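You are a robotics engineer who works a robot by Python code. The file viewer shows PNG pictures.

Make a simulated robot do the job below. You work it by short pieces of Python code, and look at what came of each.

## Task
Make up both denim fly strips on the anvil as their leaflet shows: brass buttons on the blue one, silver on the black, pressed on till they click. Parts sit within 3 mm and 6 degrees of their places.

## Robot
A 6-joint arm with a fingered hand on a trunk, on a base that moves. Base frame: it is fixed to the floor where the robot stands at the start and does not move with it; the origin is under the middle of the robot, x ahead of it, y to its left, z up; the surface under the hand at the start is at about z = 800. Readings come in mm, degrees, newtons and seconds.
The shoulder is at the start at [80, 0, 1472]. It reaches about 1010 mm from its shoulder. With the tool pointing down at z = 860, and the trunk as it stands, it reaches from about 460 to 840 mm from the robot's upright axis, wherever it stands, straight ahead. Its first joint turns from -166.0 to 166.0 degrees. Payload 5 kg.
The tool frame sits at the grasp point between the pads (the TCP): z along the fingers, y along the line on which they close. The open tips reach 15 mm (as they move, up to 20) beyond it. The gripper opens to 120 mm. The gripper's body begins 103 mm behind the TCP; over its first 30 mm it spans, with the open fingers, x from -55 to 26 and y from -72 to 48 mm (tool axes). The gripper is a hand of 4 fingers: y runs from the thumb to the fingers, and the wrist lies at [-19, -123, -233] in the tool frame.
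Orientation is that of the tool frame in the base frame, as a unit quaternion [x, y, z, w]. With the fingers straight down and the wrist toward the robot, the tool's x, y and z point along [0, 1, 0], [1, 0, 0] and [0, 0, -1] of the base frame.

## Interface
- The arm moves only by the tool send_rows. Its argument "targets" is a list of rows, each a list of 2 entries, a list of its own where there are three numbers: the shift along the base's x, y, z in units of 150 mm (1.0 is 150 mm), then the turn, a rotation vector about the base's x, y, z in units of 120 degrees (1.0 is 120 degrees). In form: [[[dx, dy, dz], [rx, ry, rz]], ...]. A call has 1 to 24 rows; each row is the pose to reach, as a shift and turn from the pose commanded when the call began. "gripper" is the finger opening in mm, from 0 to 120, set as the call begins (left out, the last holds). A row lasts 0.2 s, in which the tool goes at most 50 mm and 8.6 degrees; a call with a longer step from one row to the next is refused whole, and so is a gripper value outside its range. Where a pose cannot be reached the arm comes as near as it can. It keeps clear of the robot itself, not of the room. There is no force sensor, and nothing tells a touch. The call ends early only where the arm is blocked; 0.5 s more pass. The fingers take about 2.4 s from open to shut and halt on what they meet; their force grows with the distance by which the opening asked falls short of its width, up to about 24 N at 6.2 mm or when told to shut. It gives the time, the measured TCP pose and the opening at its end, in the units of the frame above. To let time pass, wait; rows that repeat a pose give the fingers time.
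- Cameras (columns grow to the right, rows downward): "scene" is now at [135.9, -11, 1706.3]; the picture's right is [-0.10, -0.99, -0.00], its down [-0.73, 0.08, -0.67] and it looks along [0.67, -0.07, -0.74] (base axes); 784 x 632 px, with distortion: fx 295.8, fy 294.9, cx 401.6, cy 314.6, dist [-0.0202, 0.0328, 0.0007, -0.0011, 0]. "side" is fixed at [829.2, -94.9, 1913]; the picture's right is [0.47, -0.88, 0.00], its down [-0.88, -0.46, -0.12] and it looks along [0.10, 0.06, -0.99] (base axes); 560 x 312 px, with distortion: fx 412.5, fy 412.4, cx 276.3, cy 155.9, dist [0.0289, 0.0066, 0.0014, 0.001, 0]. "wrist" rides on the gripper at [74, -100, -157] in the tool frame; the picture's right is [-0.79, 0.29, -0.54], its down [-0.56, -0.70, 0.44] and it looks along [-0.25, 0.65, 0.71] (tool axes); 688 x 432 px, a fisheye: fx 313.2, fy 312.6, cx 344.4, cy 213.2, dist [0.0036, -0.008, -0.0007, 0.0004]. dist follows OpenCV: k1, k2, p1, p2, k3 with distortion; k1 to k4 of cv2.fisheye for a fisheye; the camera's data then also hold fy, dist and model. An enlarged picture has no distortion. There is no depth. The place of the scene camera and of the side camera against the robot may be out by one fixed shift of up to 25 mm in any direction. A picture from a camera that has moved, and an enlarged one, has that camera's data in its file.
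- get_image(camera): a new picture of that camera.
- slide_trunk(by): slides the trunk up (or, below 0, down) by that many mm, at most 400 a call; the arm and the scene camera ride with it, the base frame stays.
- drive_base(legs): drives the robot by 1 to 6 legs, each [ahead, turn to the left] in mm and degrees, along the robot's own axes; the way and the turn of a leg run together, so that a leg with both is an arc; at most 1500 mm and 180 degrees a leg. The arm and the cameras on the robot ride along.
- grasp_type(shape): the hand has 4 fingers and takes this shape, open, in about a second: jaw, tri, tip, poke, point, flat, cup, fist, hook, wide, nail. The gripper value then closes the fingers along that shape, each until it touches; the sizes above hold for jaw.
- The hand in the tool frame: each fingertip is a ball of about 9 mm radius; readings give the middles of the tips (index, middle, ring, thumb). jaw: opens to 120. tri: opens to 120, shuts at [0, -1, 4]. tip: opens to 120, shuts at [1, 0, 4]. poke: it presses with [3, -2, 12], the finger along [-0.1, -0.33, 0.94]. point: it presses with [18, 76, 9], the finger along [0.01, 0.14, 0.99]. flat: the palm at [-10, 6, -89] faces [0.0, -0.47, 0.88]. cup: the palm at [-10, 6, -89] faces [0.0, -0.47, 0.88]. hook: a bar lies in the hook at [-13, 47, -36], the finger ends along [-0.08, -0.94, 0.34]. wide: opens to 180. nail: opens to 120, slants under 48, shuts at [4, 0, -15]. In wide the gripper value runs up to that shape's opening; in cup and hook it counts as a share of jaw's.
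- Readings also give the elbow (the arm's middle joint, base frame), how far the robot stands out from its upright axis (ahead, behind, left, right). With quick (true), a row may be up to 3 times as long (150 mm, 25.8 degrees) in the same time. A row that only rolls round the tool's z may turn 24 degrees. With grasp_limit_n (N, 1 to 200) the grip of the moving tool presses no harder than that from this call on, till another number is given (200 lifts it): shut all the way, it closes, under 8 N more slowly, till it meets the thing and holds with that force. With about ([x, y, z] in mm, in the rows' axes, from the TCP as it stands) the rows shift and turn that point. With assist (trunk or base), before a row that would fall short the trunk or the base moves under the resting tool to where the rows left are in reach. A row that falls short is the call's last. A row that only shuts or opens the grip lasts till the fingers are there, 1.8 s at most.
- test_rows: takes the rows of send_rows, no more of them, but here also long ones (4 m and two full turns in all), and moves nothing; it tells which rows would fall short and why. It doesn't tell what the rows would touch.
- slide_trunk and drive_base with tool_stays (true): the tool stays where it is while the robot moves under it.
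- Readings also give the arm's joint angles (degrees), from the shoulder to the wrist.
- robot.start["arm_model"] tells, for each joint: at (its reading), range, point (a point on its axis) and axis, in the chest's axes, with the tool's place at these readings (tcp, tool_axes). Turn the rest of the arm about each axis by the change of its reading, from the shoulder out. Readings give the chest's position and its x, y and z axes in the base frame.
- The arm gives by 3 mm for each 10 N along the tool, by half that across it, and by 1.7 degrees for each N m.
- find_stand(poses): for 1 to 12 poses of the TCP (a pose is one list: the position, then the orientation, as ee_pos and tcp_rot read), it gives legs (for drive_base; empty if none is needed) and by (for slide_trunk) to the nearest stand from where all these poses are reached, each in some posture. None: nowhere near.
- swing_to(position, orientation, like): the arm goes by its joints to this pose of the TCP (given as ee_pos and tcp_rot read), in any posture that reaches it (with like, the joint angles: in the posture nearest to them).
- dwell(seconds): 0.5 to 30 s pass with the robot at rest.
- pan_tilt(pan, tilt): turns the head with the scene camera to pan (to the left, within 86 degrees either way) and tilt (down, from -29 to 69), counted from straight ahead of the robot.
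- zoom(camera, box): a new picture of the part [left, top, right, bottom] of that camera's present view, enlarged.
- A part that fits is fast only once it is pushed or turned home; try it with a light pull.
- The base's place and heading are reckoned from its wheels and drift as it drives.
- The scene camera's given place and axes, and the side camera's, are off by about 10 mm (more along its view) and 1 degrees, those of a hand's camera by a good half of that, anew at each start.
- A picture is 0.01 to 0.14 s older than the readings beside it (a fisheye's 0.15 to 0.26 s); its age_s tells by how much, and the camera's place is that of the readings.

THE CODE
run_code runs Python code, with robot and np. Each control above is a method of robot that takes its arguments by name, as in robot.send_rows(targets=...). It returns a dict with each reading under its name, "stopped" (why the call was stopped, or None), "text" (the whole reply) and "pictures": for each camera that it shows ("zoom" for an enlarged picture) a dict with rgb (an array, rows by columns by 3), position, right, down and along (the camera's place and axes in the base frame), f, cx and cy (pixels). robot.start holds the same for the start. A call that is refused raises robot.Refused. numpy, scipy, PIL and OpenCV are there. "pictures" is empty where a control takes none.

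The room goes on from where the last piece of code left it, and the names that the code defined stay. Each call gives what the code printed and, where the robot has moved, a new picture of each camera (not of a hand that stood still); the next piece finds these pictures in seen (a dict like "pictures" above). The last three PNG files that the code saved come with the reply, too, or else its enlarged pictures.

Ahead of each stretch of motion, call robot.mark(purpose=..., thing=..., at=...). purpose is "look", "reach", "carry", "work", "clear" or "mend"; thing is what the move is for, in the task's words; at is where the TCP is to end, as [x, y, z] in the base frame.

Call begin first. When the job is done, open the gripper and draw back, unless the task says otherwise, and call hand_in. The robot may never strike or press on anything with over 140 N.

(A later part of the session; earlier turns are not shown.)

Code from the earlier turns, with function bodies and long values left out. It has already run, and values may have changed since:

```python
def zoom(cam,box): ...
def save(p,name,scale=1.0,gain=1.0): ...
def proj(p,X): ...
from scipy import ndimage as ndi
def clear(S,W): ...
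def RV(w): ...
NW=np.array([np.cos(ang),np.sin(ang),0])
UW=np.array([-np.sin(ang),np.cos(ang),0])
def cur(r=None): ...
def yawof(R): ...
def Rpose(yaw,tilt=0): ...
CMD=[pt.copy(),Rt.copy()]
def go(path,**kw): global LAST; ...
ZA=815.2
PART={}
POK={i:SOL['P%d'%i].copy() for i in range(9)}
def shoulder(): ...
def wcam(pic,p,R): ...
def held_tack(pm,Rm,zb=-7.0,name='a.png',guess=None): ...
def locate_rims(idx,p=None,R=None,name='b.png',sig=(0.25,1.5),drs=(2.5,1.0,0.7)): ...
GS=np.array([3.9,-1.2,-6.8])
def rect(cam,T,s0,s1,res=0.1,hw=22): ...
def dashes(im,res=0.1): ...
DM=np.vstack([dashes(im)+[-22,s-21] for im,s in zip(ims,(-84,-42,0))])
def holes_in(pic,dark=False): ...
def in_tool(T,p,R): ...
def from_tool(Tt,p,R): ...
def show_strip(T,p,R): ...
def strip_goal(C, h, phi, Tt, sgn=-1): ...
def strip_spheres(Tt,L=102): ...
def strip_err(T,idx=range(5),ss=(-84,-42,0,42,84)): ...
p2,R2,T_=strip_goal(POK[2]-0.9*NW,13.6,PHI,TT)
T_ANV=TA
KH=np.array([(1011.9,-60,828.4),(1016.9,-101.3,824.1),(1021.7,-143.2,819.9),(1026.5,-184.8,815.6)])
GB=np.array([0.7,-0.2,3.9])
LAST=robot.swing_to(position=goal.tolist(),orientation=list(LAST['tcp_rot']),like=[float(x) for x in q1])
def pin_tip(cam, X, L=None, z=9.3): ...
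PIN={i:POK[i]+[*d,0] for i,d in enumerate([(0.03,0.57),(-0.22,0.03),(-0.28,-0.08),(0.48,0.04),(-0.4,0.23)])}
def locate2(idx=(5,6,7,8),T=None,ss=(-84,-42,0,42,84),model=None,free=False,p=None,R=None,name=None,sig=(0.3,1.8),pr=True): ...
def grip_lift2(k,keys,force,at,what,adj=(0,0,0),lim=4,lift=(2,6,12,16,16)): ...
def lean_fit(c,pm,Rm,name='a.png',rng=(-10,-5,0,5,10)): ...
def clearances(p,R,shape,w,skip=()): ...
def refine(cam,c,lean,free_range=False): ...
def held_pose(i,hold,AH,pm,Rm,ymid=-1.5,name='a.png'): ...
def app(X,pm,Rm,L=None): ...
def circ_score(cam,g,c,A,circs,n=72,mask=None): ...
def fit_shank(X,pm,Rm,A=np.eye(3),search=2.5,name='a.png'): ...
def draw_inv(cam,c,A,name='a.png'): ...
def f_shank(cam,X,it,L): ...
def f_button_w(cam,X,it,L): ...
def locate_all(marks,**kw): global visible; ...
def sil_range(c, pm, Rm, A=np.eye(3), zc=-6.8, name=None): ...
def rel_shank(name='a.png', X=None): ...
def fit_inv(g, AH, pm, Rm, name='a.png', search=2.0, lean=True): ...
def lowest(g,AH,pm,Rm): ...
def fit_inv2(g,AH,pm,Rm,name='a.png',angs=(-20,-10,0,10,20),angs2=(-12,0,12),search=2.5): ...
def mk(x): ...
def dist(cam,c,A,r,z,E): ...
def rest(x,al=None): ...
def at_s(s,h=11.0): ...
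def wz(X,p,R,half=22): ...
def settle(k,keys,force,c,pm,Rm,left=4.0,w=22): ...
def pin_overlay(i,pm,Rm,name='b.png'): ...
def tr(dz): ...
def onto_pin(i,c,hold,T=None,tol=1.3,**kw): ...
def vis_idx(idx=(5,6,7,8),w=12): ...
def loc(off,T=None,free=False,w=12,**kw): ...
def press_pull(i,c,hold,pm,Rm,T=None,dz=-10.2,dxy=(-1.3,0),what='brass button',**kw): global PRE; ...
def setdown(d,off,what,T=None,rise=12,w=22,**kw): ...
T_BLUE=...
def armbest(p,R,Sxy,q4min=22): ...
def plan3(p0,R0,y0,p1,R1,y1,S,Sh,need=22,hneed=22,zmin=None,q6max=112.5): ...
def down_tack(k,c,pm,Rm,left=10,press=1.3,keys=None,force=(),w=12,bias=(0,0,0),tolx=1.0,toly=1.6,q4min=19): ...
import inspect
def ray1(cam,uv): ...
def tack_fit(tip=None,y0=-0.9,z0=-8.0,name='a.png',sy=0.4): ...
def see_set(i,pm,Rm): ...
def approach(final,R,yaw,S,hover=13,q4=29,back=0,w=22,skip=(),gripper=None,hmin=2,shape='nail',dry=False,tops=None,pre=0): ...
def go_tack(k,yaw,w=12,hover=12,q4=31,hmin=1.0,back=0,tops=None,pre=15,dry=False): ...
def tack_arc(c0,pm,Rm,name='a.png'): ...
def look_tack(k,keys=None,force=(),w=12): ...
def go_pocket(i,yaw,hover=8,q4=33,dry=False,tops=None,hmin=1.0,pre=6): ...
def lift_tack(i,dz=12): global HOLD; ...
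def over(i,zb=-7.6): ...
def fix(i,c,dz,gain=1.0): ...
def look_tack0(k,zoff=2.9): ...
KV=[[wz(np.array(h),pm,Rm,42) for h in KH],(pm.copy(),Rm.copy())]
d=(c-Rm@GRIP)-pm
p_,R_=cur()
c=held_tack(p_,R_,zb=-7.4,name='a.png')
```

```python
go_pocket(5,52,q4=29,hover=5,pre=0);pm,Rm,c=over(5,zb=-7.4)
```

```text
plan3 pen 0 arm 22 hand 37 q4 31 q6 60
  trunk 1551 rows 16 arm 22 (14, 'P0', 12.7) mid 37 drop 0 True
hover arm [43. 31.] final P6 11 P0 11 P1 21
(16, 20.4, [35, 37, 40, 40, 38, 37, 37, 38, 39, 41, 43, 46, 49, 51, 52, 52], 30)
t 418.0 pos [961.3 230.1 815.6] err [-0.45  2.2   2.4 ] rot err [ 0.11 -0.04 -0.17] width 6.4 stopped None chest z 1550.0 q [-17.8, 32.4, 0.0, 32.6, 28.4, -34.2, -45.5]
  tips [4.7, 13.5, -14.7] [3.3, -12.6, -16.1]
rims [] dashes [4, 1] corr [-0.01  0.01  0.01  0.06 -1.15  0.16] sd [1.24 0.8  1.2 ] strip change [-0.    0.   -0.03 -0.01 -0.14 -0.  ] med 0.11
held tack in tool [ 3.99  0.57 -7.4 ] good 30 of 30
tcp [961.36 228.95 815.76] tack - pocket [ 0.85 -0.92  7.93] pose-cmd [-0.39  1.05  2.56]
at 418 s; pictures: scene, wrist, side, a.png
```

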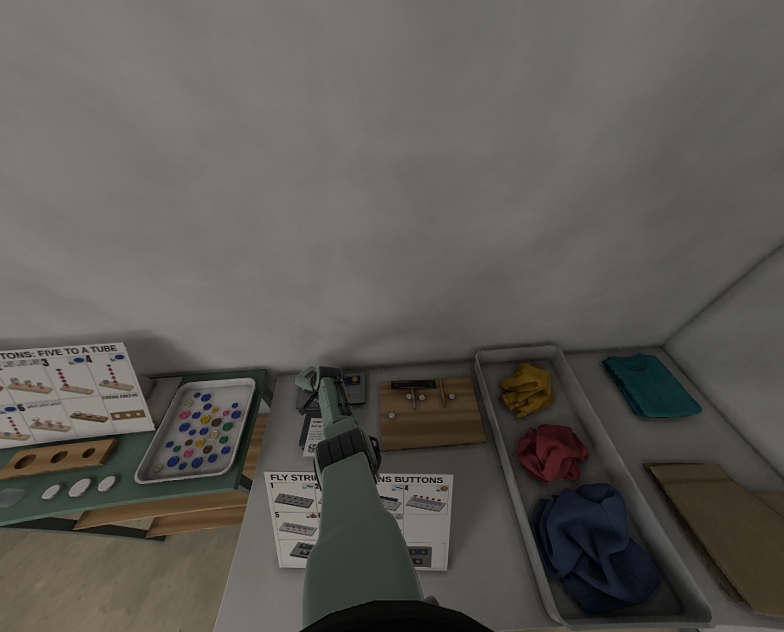

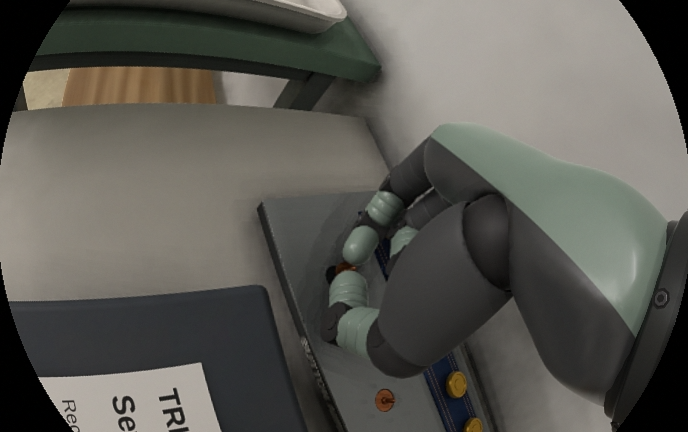

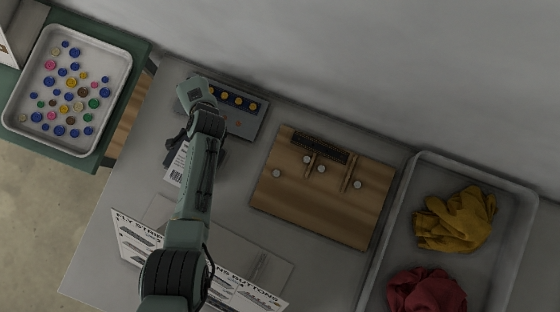

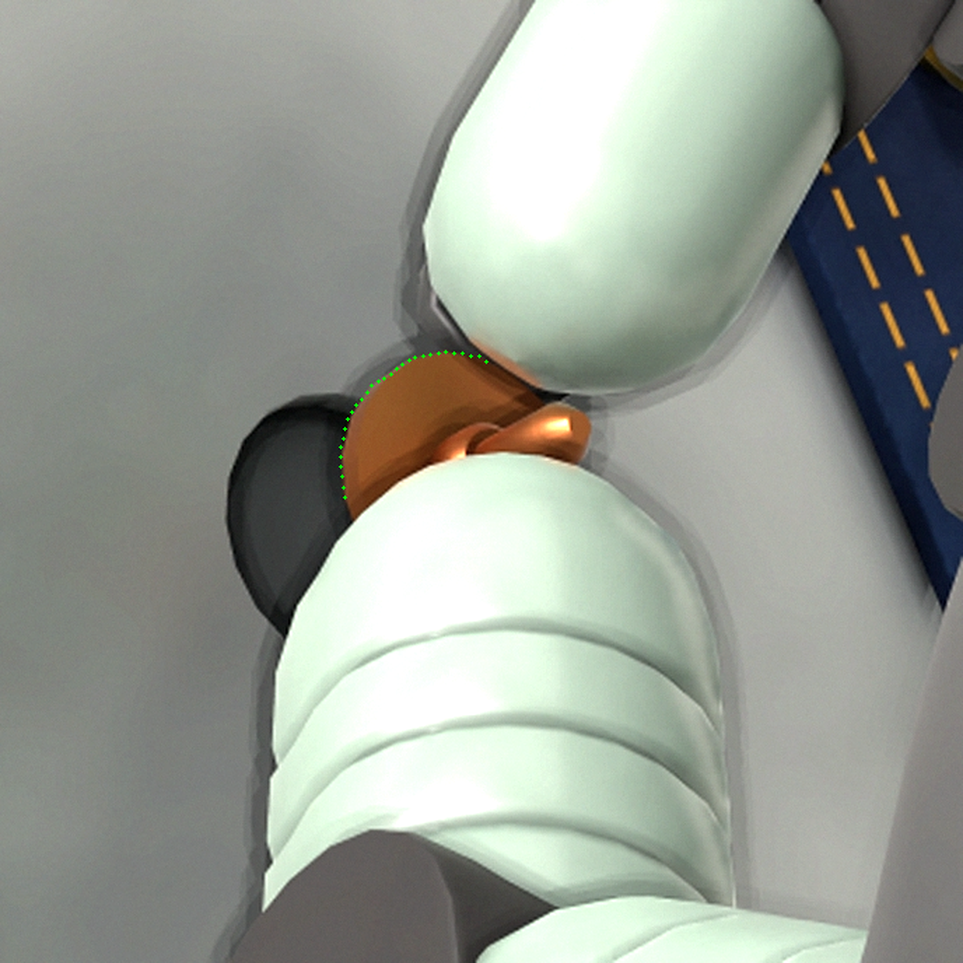

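```python
save(zoom('wrist',[330,340,500,432]),'a.png',1.2,1.8)
print(T_BLUE)
```

```text
(array([1021.02,  176.75,  817.07]), array([[-0.99,  0.12, -0.  ],
       [-0.12, -0.99,  0.  ],
       [ 0.  ,  0.  ,  1.  ]]))
at 418 s; pictures: a.png
```

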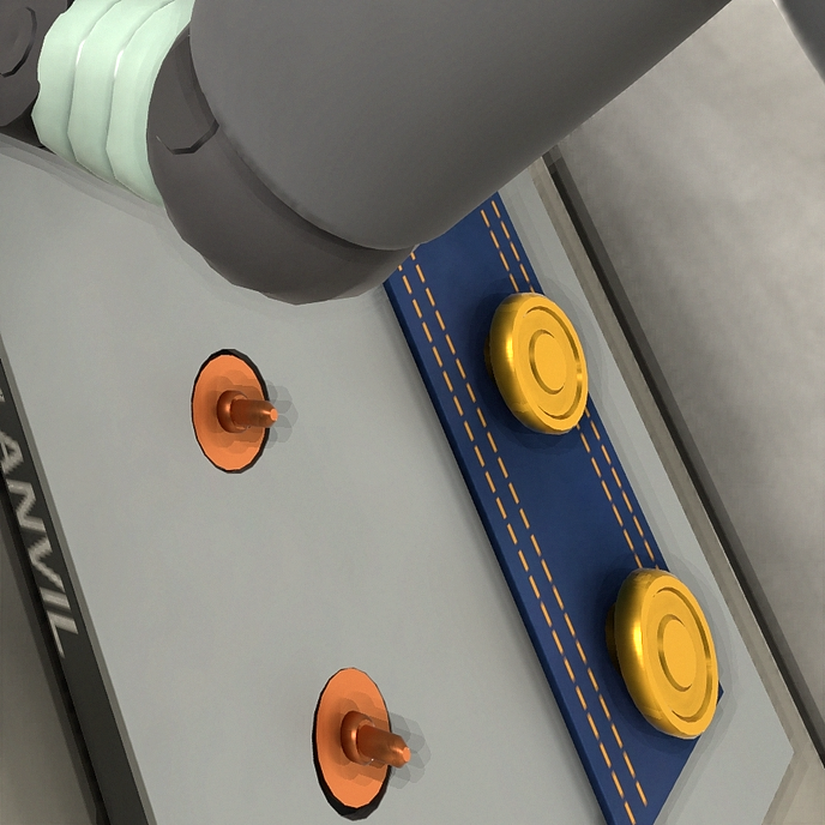

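```python
def rim_pts(cam,X,r,dr,angs,minedge=6):
    im=cam['rgb'].astype(float);g=ndi.gaussian_filter(im[...,2],1.0);out=[];rs=np.arange(r-dr,r+dr+0.6,0.03);filled=any(np.linalg.norm((X-q)[:2])<2 for q in PIN.values())
    for a in np.radians(angs):
        P=X+np.outer(rs,[np.cos(a),np.sin(a),0]);uv=proj(cam,P)
        if uv.min()<2 or uv[:,0].max()>g.shape[1]-3 or uv[:,1].max()>g.shape[0]-3: continue
        v=ndi.map_coordinates(g,[uv[:,1],uv[:,0]],order=1);dv=np.gradient(v);j=dv[:-20].argmax()
        if not(3<j<len(rs)-24): continue
        ins=v[max(j-12,0):j-3].mean();o=v[j+6:j+20].mean()
        ci=im[int(uv[max(j-7,0),1]),int(uv[max(j-7,0),0])];co=im[int(uv[j+12,1]),int(uv[j+12,0])]
        if o-ins>minedge and ins<0.62*o and abs(co[1]-co[0])<0.1*co[1]+2 and (filled or ci[0]-ci[2]<22): out.append(uv[j])
    return np.array(out).reshape(-1,2)
def over5(zb=-7.4):
    pm,Rm=locate_rims([5,7]);pm,Rm,_=locate2(idx=[5,7],p=pm,R=Rm);c=held_tack(pm,Rm,zb);print('tcp',pm,'tack - pocket',c-POK[5],'pose-cmd',pm-CMD[0]);return pm,Rm,c
pm,Rm,c=over5()
```

```text
rims {5: 25, 7: 57} corr [-0.02  0.09  0.37  0.61 -0.81  0.12] sd [0.2  0.07 0.28] med 0.028154562337248557
rims [5, 7] dashes [6, 1] corr [ 0.02  0.12  0.03 -0.04 -0.01  0.03] sd [0.17 0.06 0.24] strip change [-0.   -0.   -0.08 -0.27 -0.68  0.  ] med 0.13
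held tack in tool [ 3.99  0.57 -7.4 ] good 30 of 30
tcp [961.87 229.28 815.75] tack - pocket [ 1.36 -0.6   7.93] pose-cmd [0.12 1.38 2.55]
at 418 s; pictures: b.png, a.png
```

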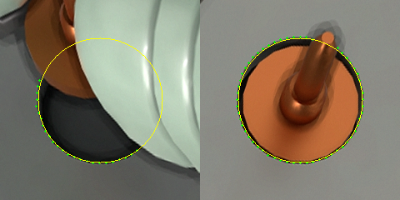

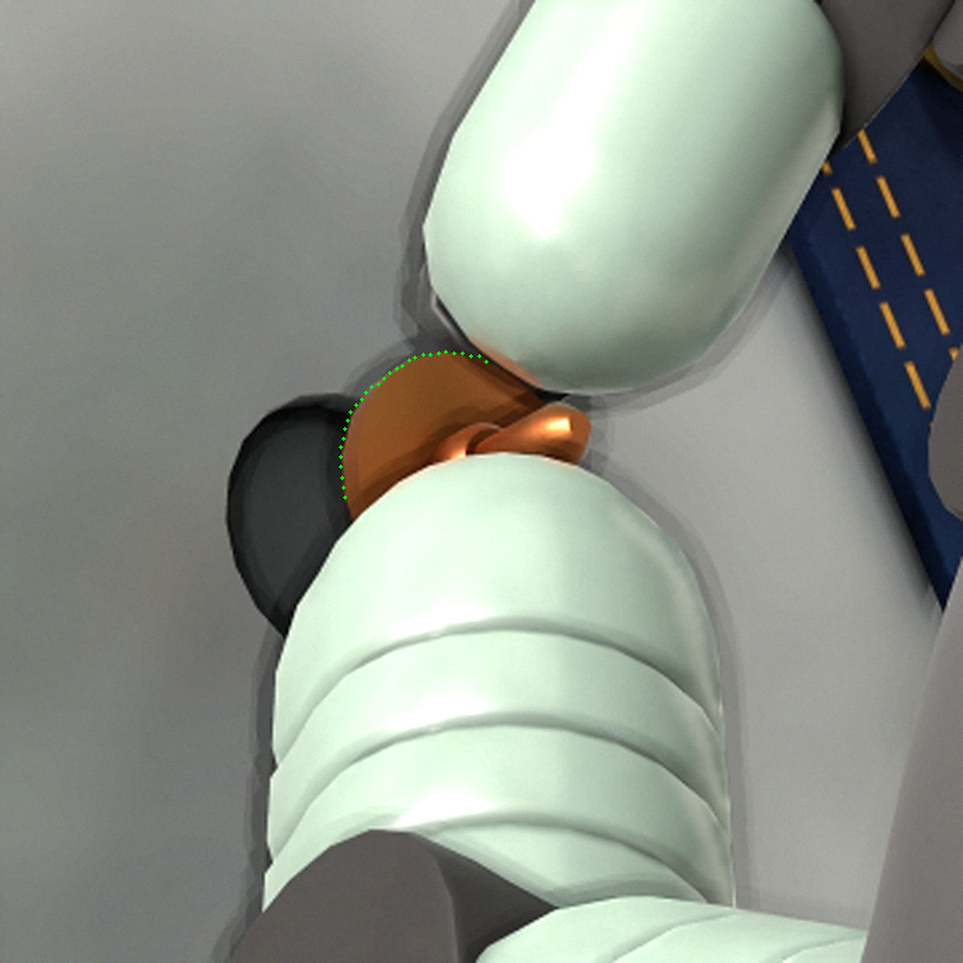

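```python
fix(5,c,-4.5,gain=0.75);pm,Rm,c=over5()
```

```text
reach: arm 44 q4 28..30 True
t 418.7 pos [959.6 230.4 810.7] err [-1.13  2.04  2.  ] rot err [ 0.15  0.07 -0.17] width 6.4 stopped None chest z 1550.0 q [-17.9, 33.2, 0.0, 30.0, 29.7, -32.6, -46.9]
  tips [4.7, 13.5, -14.7] [3.3, -12.6, -16.1]
rims {5: 18, 7: 57} corr [ 0.01  0.1   0.31  1.18 -0.83  0.42] sd [0.24 0.08 0.34] med 0.02563711837291116
rims [5, 7] dashes [6, 4] corr [ 0.19  0.12  0.14 -0.19 -0.02  0.25] sd [0.19 0.06 0.27] strip change [ 0.   -0.   -0.06 -0.43 -0.9   0.  ] med 0.18
held tack in tool [ 4.03  0.57 -7.39] good 30 of 30
tcp [960.59 229.55 811.36] tack - pocket [ 0.07 -0.35  3.56] pose-cmd [-0.14  1.2   2.66]
at 419 s; pictures: scene, wrist, side, b.png, a.png
```

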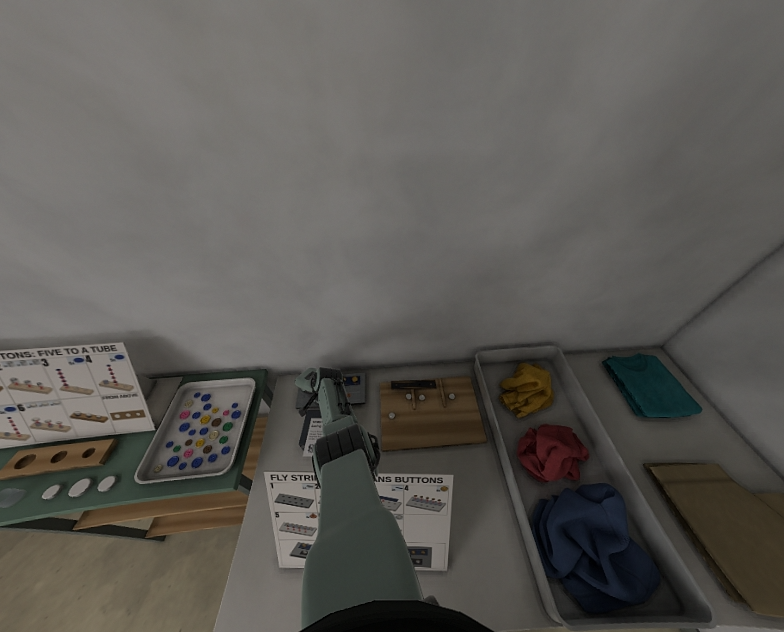

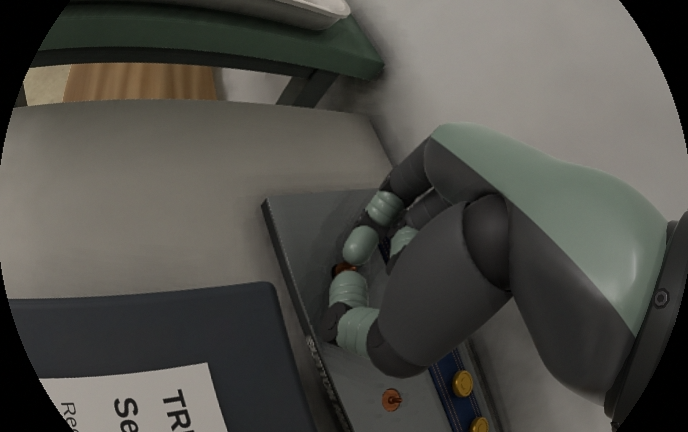

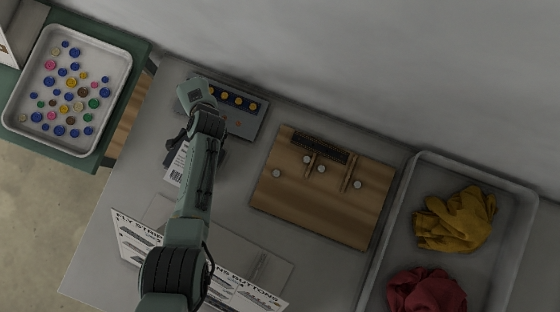

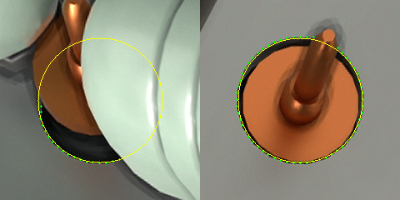

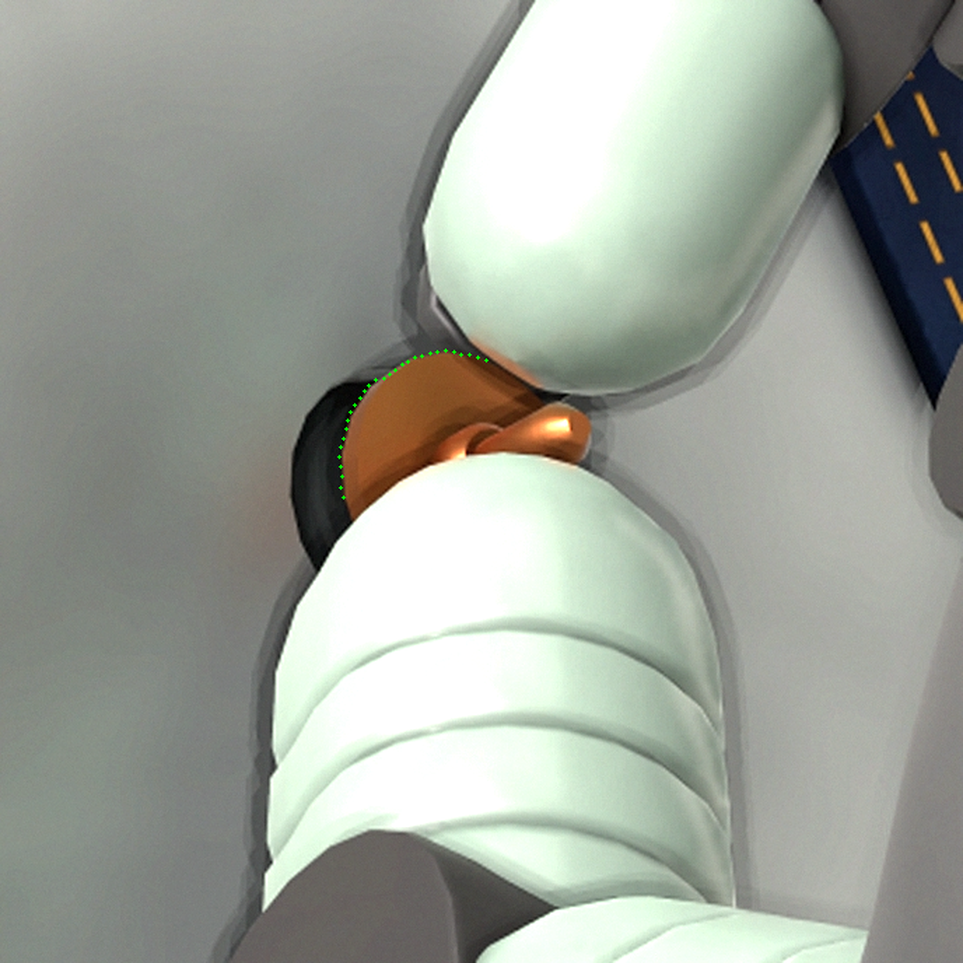

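```python
tr(ZA-7.0-pm[2]);pm,Rm,c=over5()
```

```text
trunk -3.2 pos [959.6, 231.2, 806.6] err [-1.13  2.84  1.1 ] chest z 1547.3 q [-17.9, 33.2, 0.0, 30.2, 29.6, -32.7, -46.8] None
rims {5: 7, 7: 57} corr [-0.07 -0.02  1.95 -0.43 -2.23  1.74] sd [0.46 0.1  0.41] med 0.02514666266932286
rims [5, 7] dashes [2] corr [-0.03 -0.12 -0.79  1.75 -0.15 -0.83] sd [0.33 0.1  0.39] strip change [-0.   -0.    0.03 -0.   -1.79 -0.  ] med 0.25
held tack in tool [ 4.08  0.56 -7.4 ] good 30 of 30
tcp [960.93 228.82 807.51] tack - pocket [ 0.26 -1.05 -0.33] pose-cmd [0.2  0.46 2.01]
at 419 s; pictures: scene, wrist, side, b.png, a.png
```

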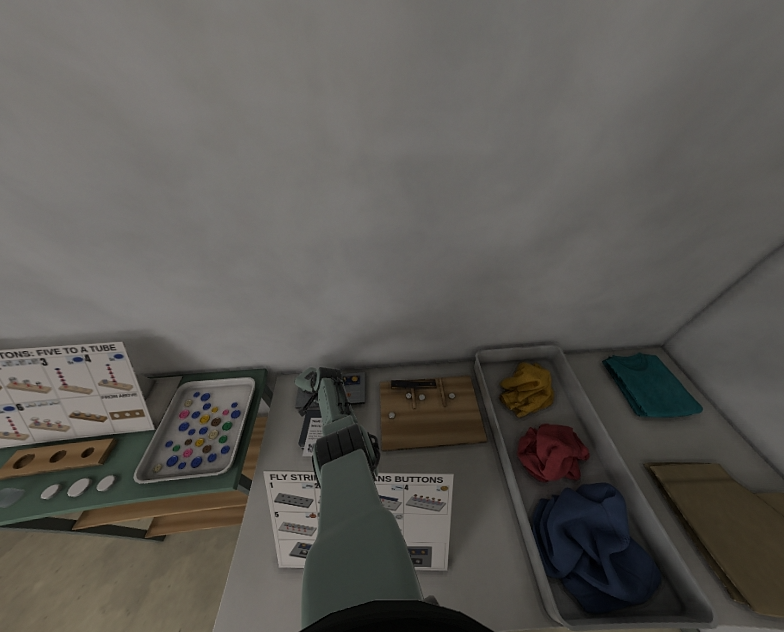

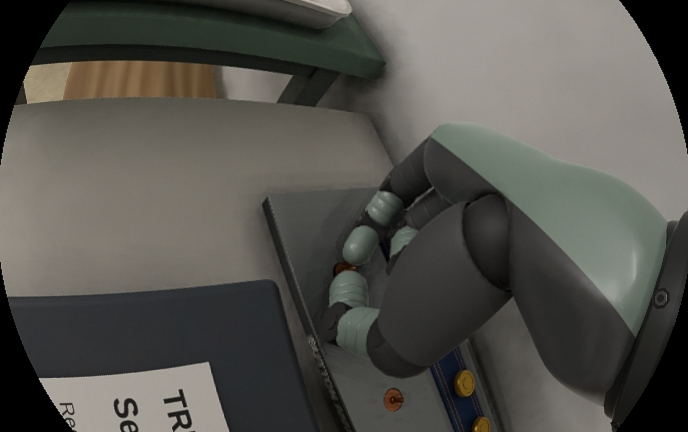

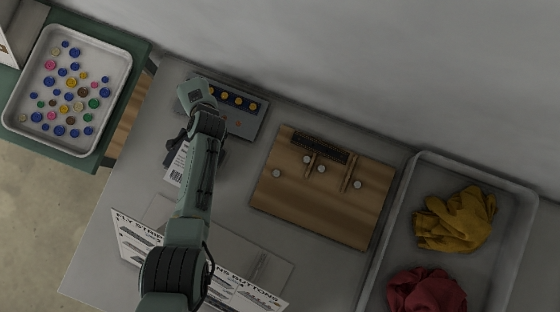

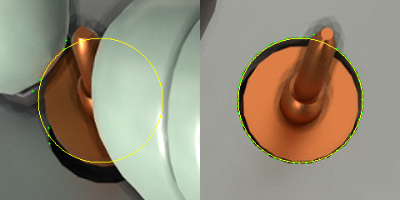

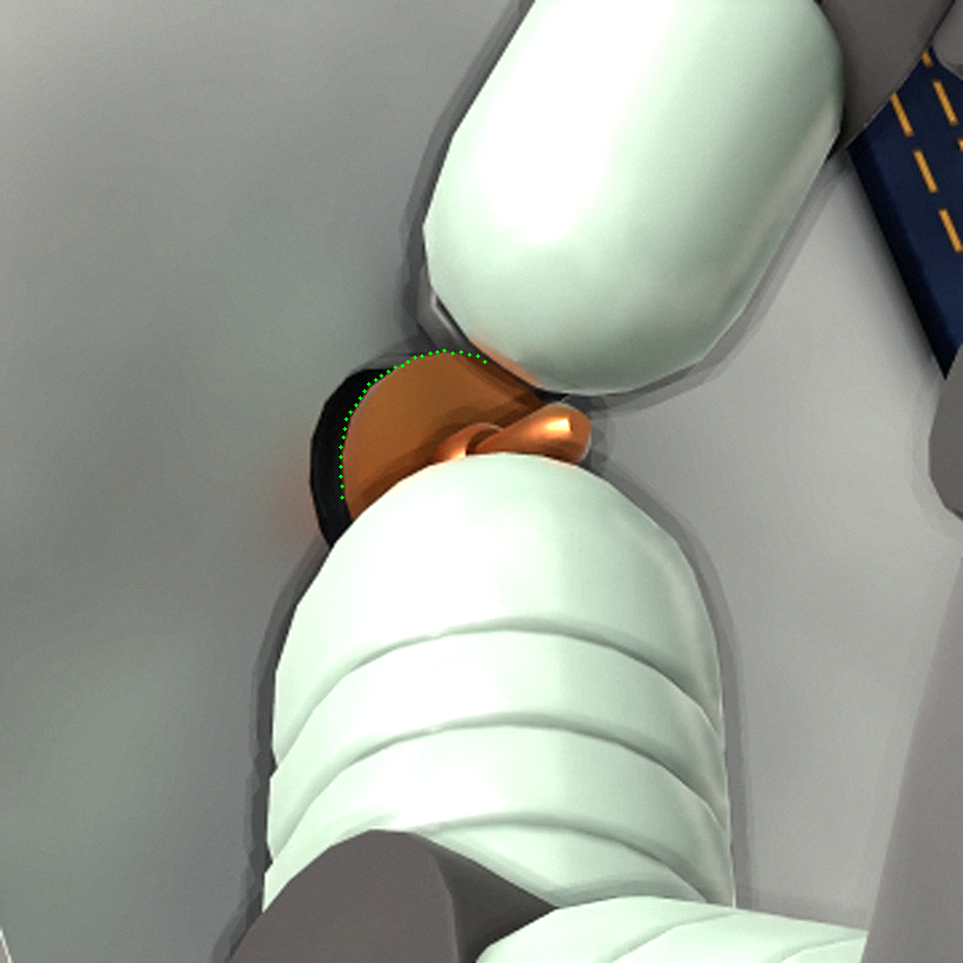

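```python
def over5(off,zb=-7.4):
    pm,Rm=locate_rims([5,7],p=CMD[0]+np.array(off),R=RV([0,0,0.3])@cur()[1],drs=(1.5,1.0,0.7));c=held_tack(pm,Rm,zb);print('tcp',pm,'tack - pocket',c-POK[5],'pose-cmd',pm-CMD[0]);return pm,Rm,c
pm,Rm,c=over5([0,1.2,2.6])
```

```text
rims {5: 14, 7: 57} corr [ 0.04  0.11  0.02  0.02 -0.08  1.23] sd [0.23 0.09 0.36] med 0.025742238157569375
held tack in tool [ 4.06  0.59 -7.4 ] good 30 of 30
tcp [960.75 229.47 809.33] tack - pocket [ 0.19 -0.36  1.5 ] pose-cmd [0.02 1.12 3.83]
at 419 s; pictures: b.png, a.png
```

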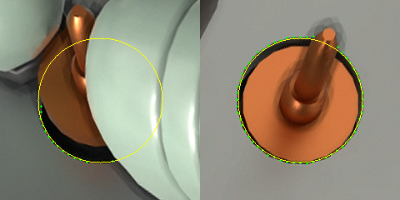

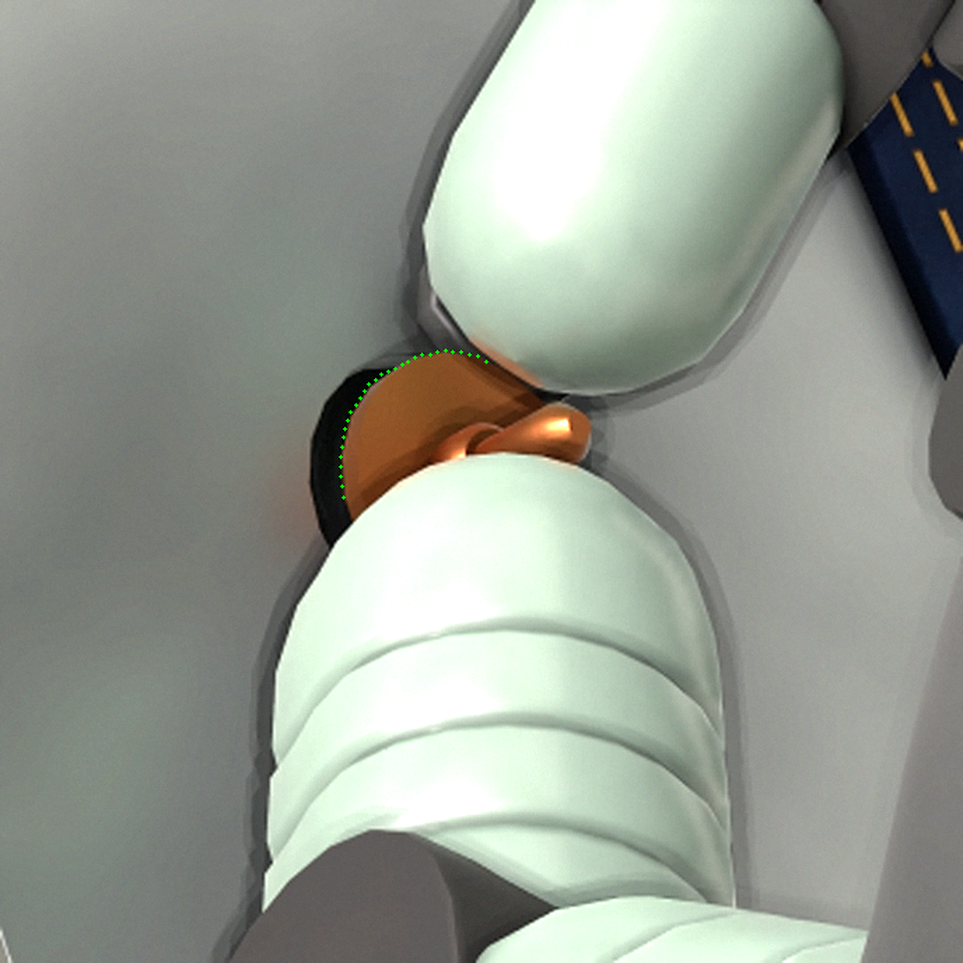

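```python
tr(-1.3);pm,Rm,c=over5([0,1.1,3.6]);print(LAST['fingertips'])
```

```text
trunk -1.3 pos [959.7, 231.2, 806.4] err [-1.03  2.84  2.2 ] chest z 1547.8 q [-17.9, 33.6, 0.0, 29.1, 30.1, -32.2, -47.4] None
rims {5: 16, 7: 57} corr [0.07 0.14 0.01 0.18 0.17 0.11] sd [0.24 0.09 0.36] med 0.025753675493718653
held tack in tool [ 4.08  0.49 -7.4 ] good 30 of 30
tcp [960.91 229.62 807.91] tack - pocket [ 0.28 -0.28  0.09] pose-cmd [0.18 1.27 3.71]
[[5.0, 12.5, -15.2], [-10.3, -4.4, -67.8], [-33.3, -5.4, -75.7], [2.4, -14.2, -16.7]]
at 420 s; pictures: scene, wrist, side, b.png, a.png
```

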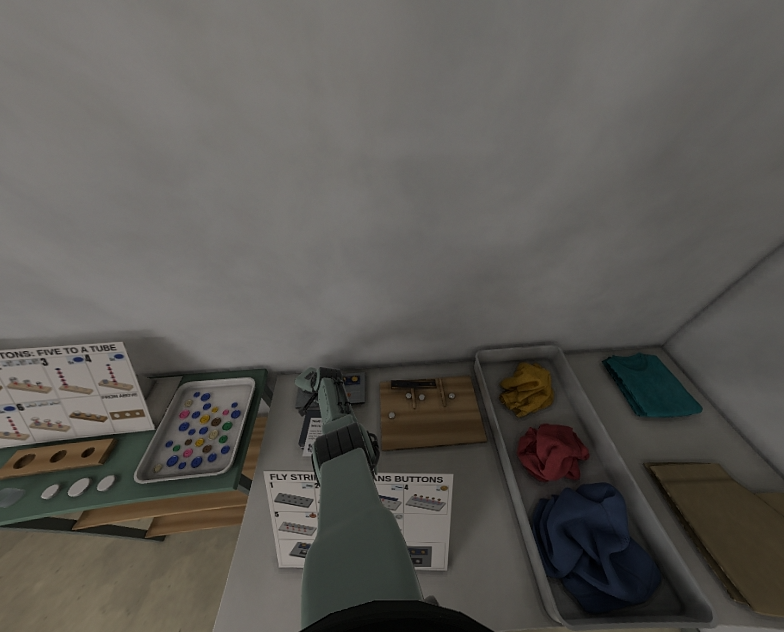

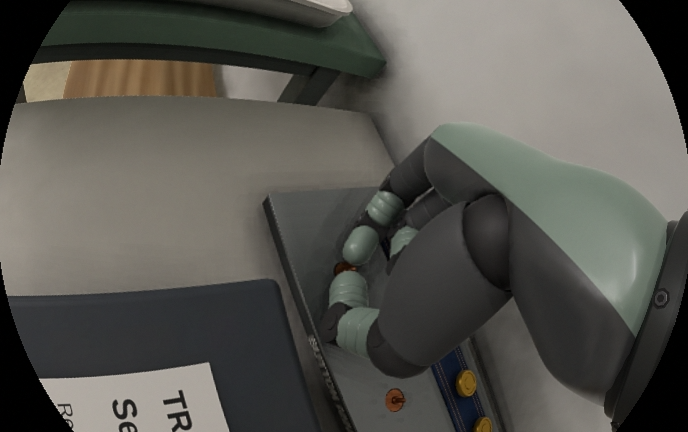

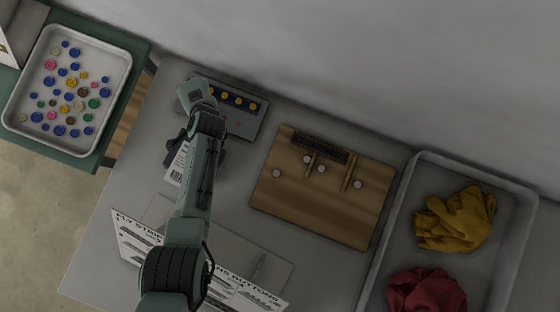

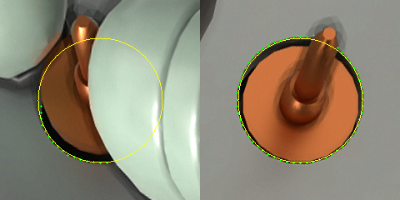

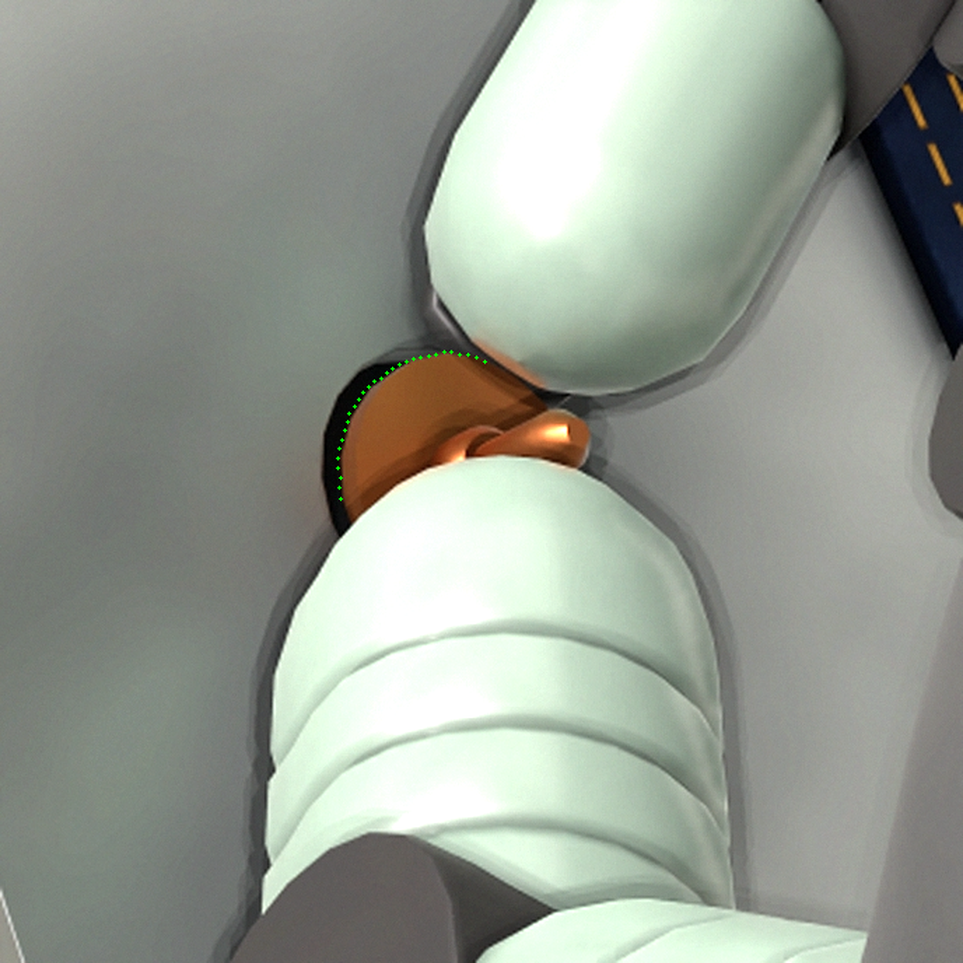

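```python
robot.mark(purpose='clear',thing='tack in its place',at=(CMD[0]+[0,0,30]).tolist())
go([(CMD[0]+[-0.15,0.1,0],CMD[1])]*2,gripper=14)
PIN[5]=POK[5].copy()
pm,Rm=locate_rims([5,7],p=CMD[0]+np.array([0.1,1.2,3.6]),R=RV([0,0,0.3])@cur()[1],drs=(1.5,1.0,0.7));c=see_set(5,pm,Rm)
```

```text
t 421.2 pos [959.2 231.3 806.3] err [-1.38  2.84  2.1 ] rot err [ 0.11 -0.04 -0.17] width 14.5 stopped None chest z 1547.9 q [-17.9, 33.3, 0.0, 29.8, 29.8, -32.5, -47.0]
  tips [4.0, 16.0, -14.9] [3.6, -17.2, -16.1]
rims {5: 36, 7: 57} corr [ 0.07  0.06  0.03 -0.04  0.06 -0.37] sd [0.19 0.05 0.23] med 0.024467719894804674
pin tip - pocket [-1.08 -0.24  0.  ] 0.9081722319715426
at 421 s; pictures: scene, wrist, side, b.png, a.png
```

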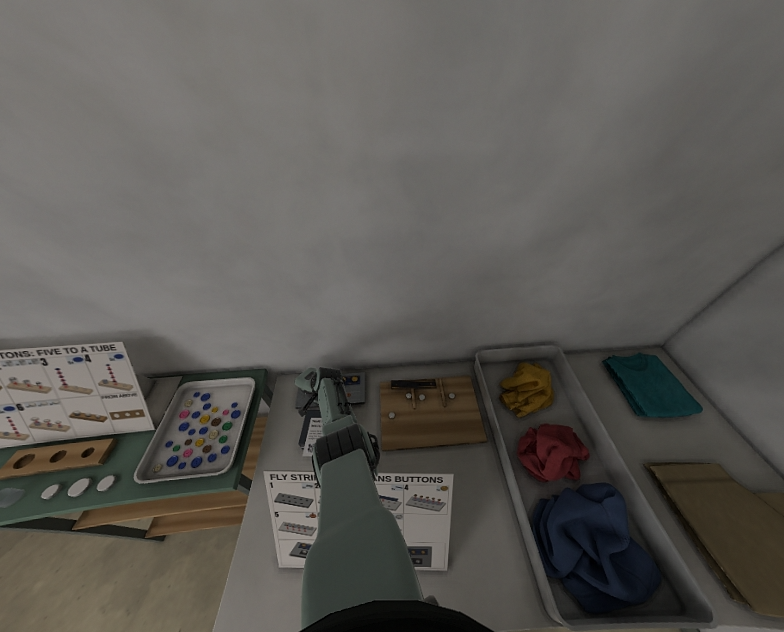

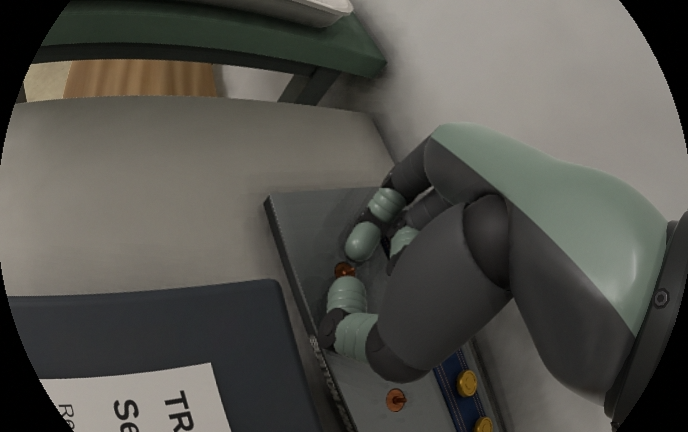

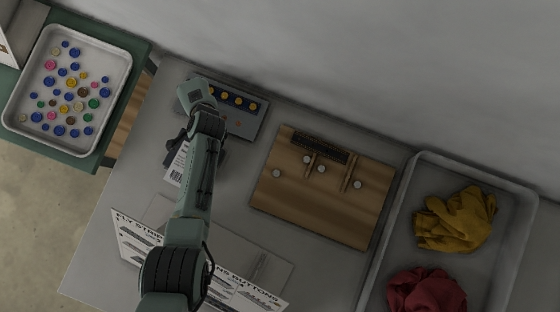

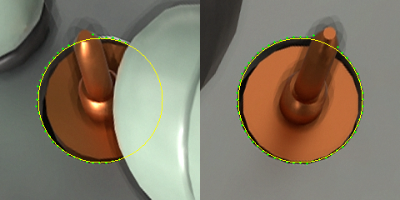

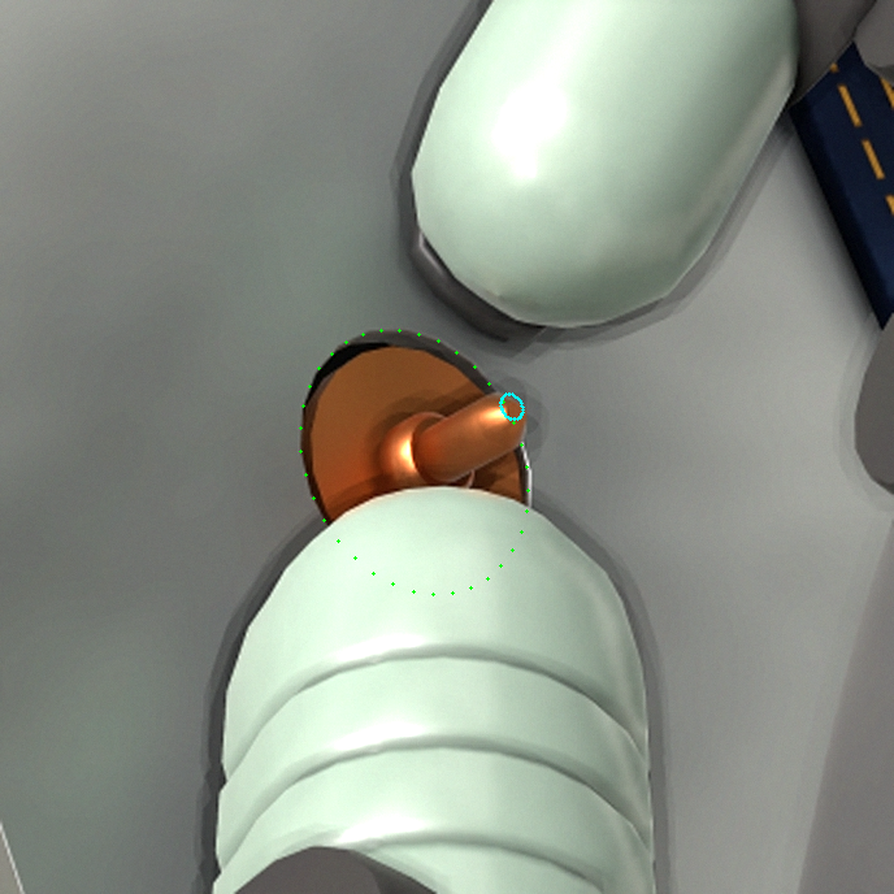

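```python
PIN[5]=POK[5]+[0.05,-0.5,0]
cam=wcam(wz(POK[7]+[0,0,3],pm,Rm,22),pm,Rm);print(pin_tip(cam,POK[7])[0]-POK[7])
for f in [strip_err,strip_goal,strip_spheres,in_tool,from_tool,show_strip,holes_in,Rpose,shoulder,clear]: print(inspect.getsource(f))
print(len(DM),np.unique(np.round(DM[:,0],1)),np.sort(DM[np.abs(DM[:,0]-DM[:,0].max())<0.3,1]))
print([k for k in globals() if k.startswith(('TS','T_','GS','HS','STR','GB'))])
```

```text
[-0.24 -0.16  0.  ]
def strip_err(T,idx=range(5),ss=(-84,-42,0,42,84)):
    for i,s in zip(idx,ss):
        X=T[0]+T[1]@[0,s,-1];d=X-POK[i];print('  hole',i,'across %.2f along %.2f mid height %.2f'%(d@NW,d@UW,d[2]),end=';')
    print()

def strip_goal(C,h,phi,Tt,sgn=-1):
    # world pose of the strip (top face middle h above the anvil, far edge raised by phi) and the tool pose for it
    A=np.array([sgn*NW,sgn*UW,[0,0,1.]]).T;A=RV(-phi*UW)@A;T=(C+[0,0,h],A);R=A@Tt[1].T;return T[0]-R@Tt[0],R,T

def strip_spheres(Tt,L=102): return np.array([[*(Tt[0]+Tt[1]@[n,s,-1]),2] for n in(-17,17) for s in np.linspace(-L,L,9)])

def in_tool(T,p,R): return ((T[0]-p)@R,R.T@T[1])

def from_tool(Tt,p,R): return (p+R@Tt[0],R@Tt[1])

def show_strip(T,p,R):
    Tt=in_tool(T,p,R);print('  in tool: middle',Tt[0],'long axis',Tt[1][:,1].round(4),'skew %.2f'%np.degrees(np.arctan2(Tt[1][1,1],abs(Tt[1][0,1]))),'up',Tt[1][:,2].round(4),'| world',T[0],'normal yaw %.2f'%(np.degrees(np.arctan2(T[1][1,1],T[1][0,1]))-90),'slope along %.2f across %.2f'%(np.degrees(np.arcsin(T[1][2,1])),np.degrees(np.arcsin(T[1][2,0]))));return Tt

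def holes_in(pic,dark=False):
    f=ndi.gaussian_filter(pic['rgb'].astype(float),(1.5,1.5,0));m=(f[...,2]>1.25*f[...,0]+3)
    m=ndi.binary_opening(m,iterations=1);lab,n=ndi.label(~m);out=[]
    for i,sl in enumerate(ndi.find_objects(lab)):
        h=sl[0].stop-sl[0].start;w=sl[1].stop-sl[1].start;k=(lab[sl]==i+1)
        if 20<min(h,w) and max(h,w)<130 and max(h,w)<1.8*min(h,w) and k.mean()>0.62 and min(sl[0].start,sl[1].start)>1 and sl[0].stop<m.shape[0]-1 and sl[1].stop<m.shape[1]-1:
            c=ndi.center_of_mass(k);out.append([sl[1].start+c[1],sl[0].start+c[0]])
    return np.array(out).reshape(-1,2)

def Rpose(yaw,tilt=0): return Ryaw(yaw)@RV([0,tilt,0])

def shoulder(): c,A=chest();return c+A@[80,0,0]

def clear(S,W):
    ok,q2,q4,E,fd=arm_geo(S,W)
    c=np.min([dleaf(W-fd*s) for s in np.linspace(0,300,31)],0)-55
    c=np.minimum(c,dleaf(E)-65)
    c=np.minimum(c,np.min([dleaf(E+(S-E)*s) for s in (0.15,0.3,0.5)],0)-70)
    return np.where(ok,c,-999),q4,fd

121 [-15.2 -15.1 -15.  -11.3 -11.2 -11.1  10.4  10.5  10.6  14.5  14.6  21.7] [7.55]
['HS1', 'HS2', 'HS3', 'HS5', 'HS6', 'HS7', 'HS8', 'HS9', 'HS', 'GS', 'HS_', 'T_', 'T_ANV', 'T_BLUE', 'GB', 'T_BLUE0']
at 421 s; pictures: 1956_zoom.png
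```

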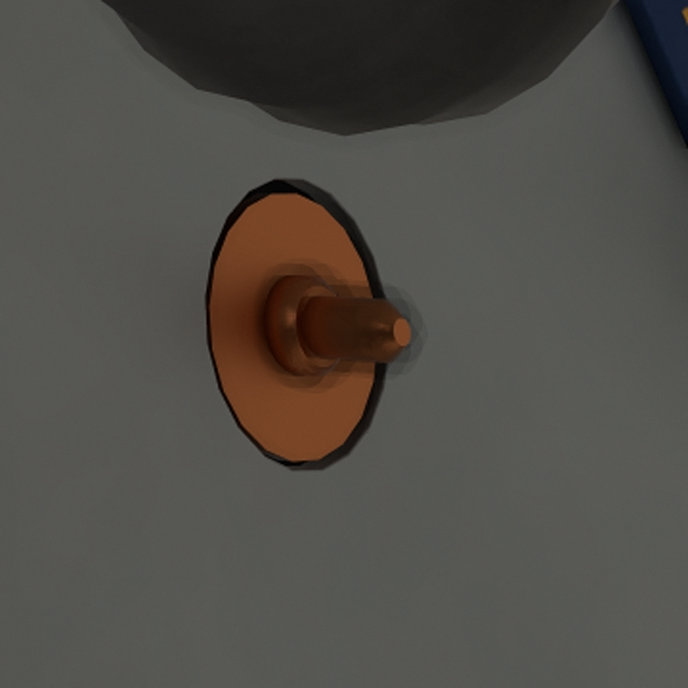

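```python
PIN[7]=POK[7]+[-0.28,-0.2,0]
print(NW,UW,GS,GB,T_,T_ANV)
KHa=np.array(KH);u=KHa[0]-KHa[3];print(np.linalg.norm(u));u/=np.linalg.norm(u);n=np.cross(u,[0,0,1.]);n/=np.linalg.norm(n)
T_K=(KHa.mean(0),np.array([n,u,np.cross(n,u)]).T);print(T_K)
kp,kR=KV[1];cams=[wcam(q,kp,kR) for q in KV[0]];KS=(63,21,-21,-63)
I=[rect(c_,T_K,s-24,s+24) for c_,s in zip(cams,KS)][::-1]
save(np.hstack(I),'a.png',0.8,2.5)
for im,s in zip(I,KS[::-1]): print(s,np.round(dashes(im)+[-22,s-24],1).tolist())
```

```text
[0.99 0.12 0.  ] [-0.12  0.99  0.  ] [ 3.9 -1.2 -6.8] [ 0.7 -0.2  3.9] (array([1019.94,  176.87,  828.85]), array([[-0.97,  0.12, -0.21],
       [-0.12, -0.99, -0.03],
       [-0.22, -0.  ,  0.98]])) (array([1020.83,  176.98,  817.25]), array([[-0.99,  0.12,  0.  ],
       [-0.12, -0.99,  0.  ],
       [-0.  , -0.  ,  1.  ]]))
126.3013855822651
(array([1019.25, -122.33,  822.  ]), array([[ 0.99, -0.12,  0.01],
       [ 0.12,  0.99, -0.1 ],
       [-0.  ,  0.1 ,  0.99]]))
-63 [[-14.3, -78.3], [-14.3, -74.6], [-14.3, -70.8], [-14.3, -67.0], [-14.3, -63.2], [-14.3, -59.4], [-14.3, -55.6], [-14.3, -51.8], [-14.3, -48.0], [-14.3, -44.2], [-10.4, -78.3], [-10.4, -74.6], [-10.4, -70.8], [-10.4, -67.0], [-10.4, -63.2], [-10.4, -59.4], [-10.4, -55.6], [-10.4, -51.8], [-10.4, -48.0], [-10.4, -44.2], [11.1, -78.3], [11.1, -74.5], [11.1, -70.7], [11.1, -67.0], [11.2, -63.2], [11.2, -59.3], [11.2, -55.6], [11.2, -51.8], [11.2, -48.0], [11.2, -44.2], [15.2, -78.3], [15.2, -74.5], [15.2, -70.7], [15.2, -67.0], [15.2, -63.2], [15.2, -59.3], [15.2, -55.6], [15.2, -51.7], [15.2, -48.0], [15.2, -44.2], [15.2, -40.6]]
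-21 [[-14.3, -40.4], [-14.3, -36.7], [-14.3, -32.9], [-14.3, -29.1], [-14.3, -25.3], [-14.3, -21.5], [-14.3, -17.7], [-14.3, -13.9], [-14.2, -10.1], [-14.2, -6.3], [-14.3, -2.4], [-10.4, -40.4], [-10.4, -36.7], [-10.4, -32.9], [-10.4, -29.1], [-10.4, -25.3], [-10.4, -21.4], [-10.4, -17.7], [-10.4, -13.9], [-10.4, -10.1], [-10.4, -6.3], [-10.4, -2.4], [-10.4, 1.3], [11.2, -40.4], [11.2, -36.7], [11.2, -32.8], [11.2, -29.1], [11.2, -25.2], [11.2, -21.4], [11.2, -17.6], [11.2, -13.8], [11.2, -10.1], [11.2, -6.2], [11.2, -2.4], [11.2, 1.4], [15.2, -40.4], [15.2, -36.6], [15.2, -32.8], [15.2, -29.1], [15.2, -25.2], [15.2, -21.4], [15.2, -17.6], [15.2, -13.8], [15.3, -10.1], [15.2, -6.2], [15.3, -2.4], [15.3, 1.4]]
21 [[-14.2, 1.3], [-14.2, 5.1], [-14.2, 8.9], [-14.2, 12.7], [-14.2, 16.5], [-14.2, 20.3], [-14.2, 24.2], [-14.2, 27.9], [-14.2, 31.7], [-14.2, 35.6], [-14.2, 39.3], [-14.2, 43.2], [-10.4, 1.3], [-10.4, 5.2], [-10.4, 8.9], [-10.4, 12.8], [-10.4, 16.6], [-10.4, 20.3], [-10.4, 24.2], [-10.4, 27.9], [-10.4, 31.8], [-10.4, 35.6], [-10.4, 39.4], [-10.4, 43.2], [11.2, 1.4], [11.2, 5.2], [11.2, 9.0], [11.2, 12.8], [11.2, 16.6], [11.2, 20.4], [11.3, 24.2], [11.3, 28.0], [11.3, 31.8], [11.3, 35.7], [11.3, 39.4], [11.3, 43.3], [15.2, 1.4], [15.3, 5.2], [15.3, 9.0], [15.3, 12.8], [15.3, 16.6], [15.3, 20.4], [15.3, 24.2], [15.3, 28.0], [15.3, 31.8], [15.3, 35.7], [15.3, 39.4], [15.3, 43.3]]
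63 [[-14.2, 43.2], [-14.2, 47.0], [-14.2, 50.8], [-14.2, 54.7], [-14.2, 58.4], [-14.2, 62.3], [-14.2, 66.0], [-14.2, 69.9], [-14.2, 73.8], [-14.2, 77.5], [-10.4, 43.2], [-10.4, 47.0], [-10.4, 50.8], [-10.4, 54.7], [-10.4, 58.4], [-10.3, 62.3], [-10.4, 66.0], [-10.3, 69.9], [-10.4, 73.8], [-10.3, 77.5], [11.3, 43.3], [11.3, 47.1], [11.3, 51.0], [11.3, 54.8], [11.3, 58.5], [11.3, 62.4], [11.3, 66.1], [11.3, 70.0], [11.3, 73.8], [11.3, 77.6], [15.3, 43.4], [15.3, 47.1], [15.3, 50.9], [15.3, 54.8], [15.3, 58.6], [15.3, 62.4], [15.3, 66.2], [15.4, 70.0], [15.4, 73.8], [15.4, 77.6]]
at 421 s; pictures: a.png
```

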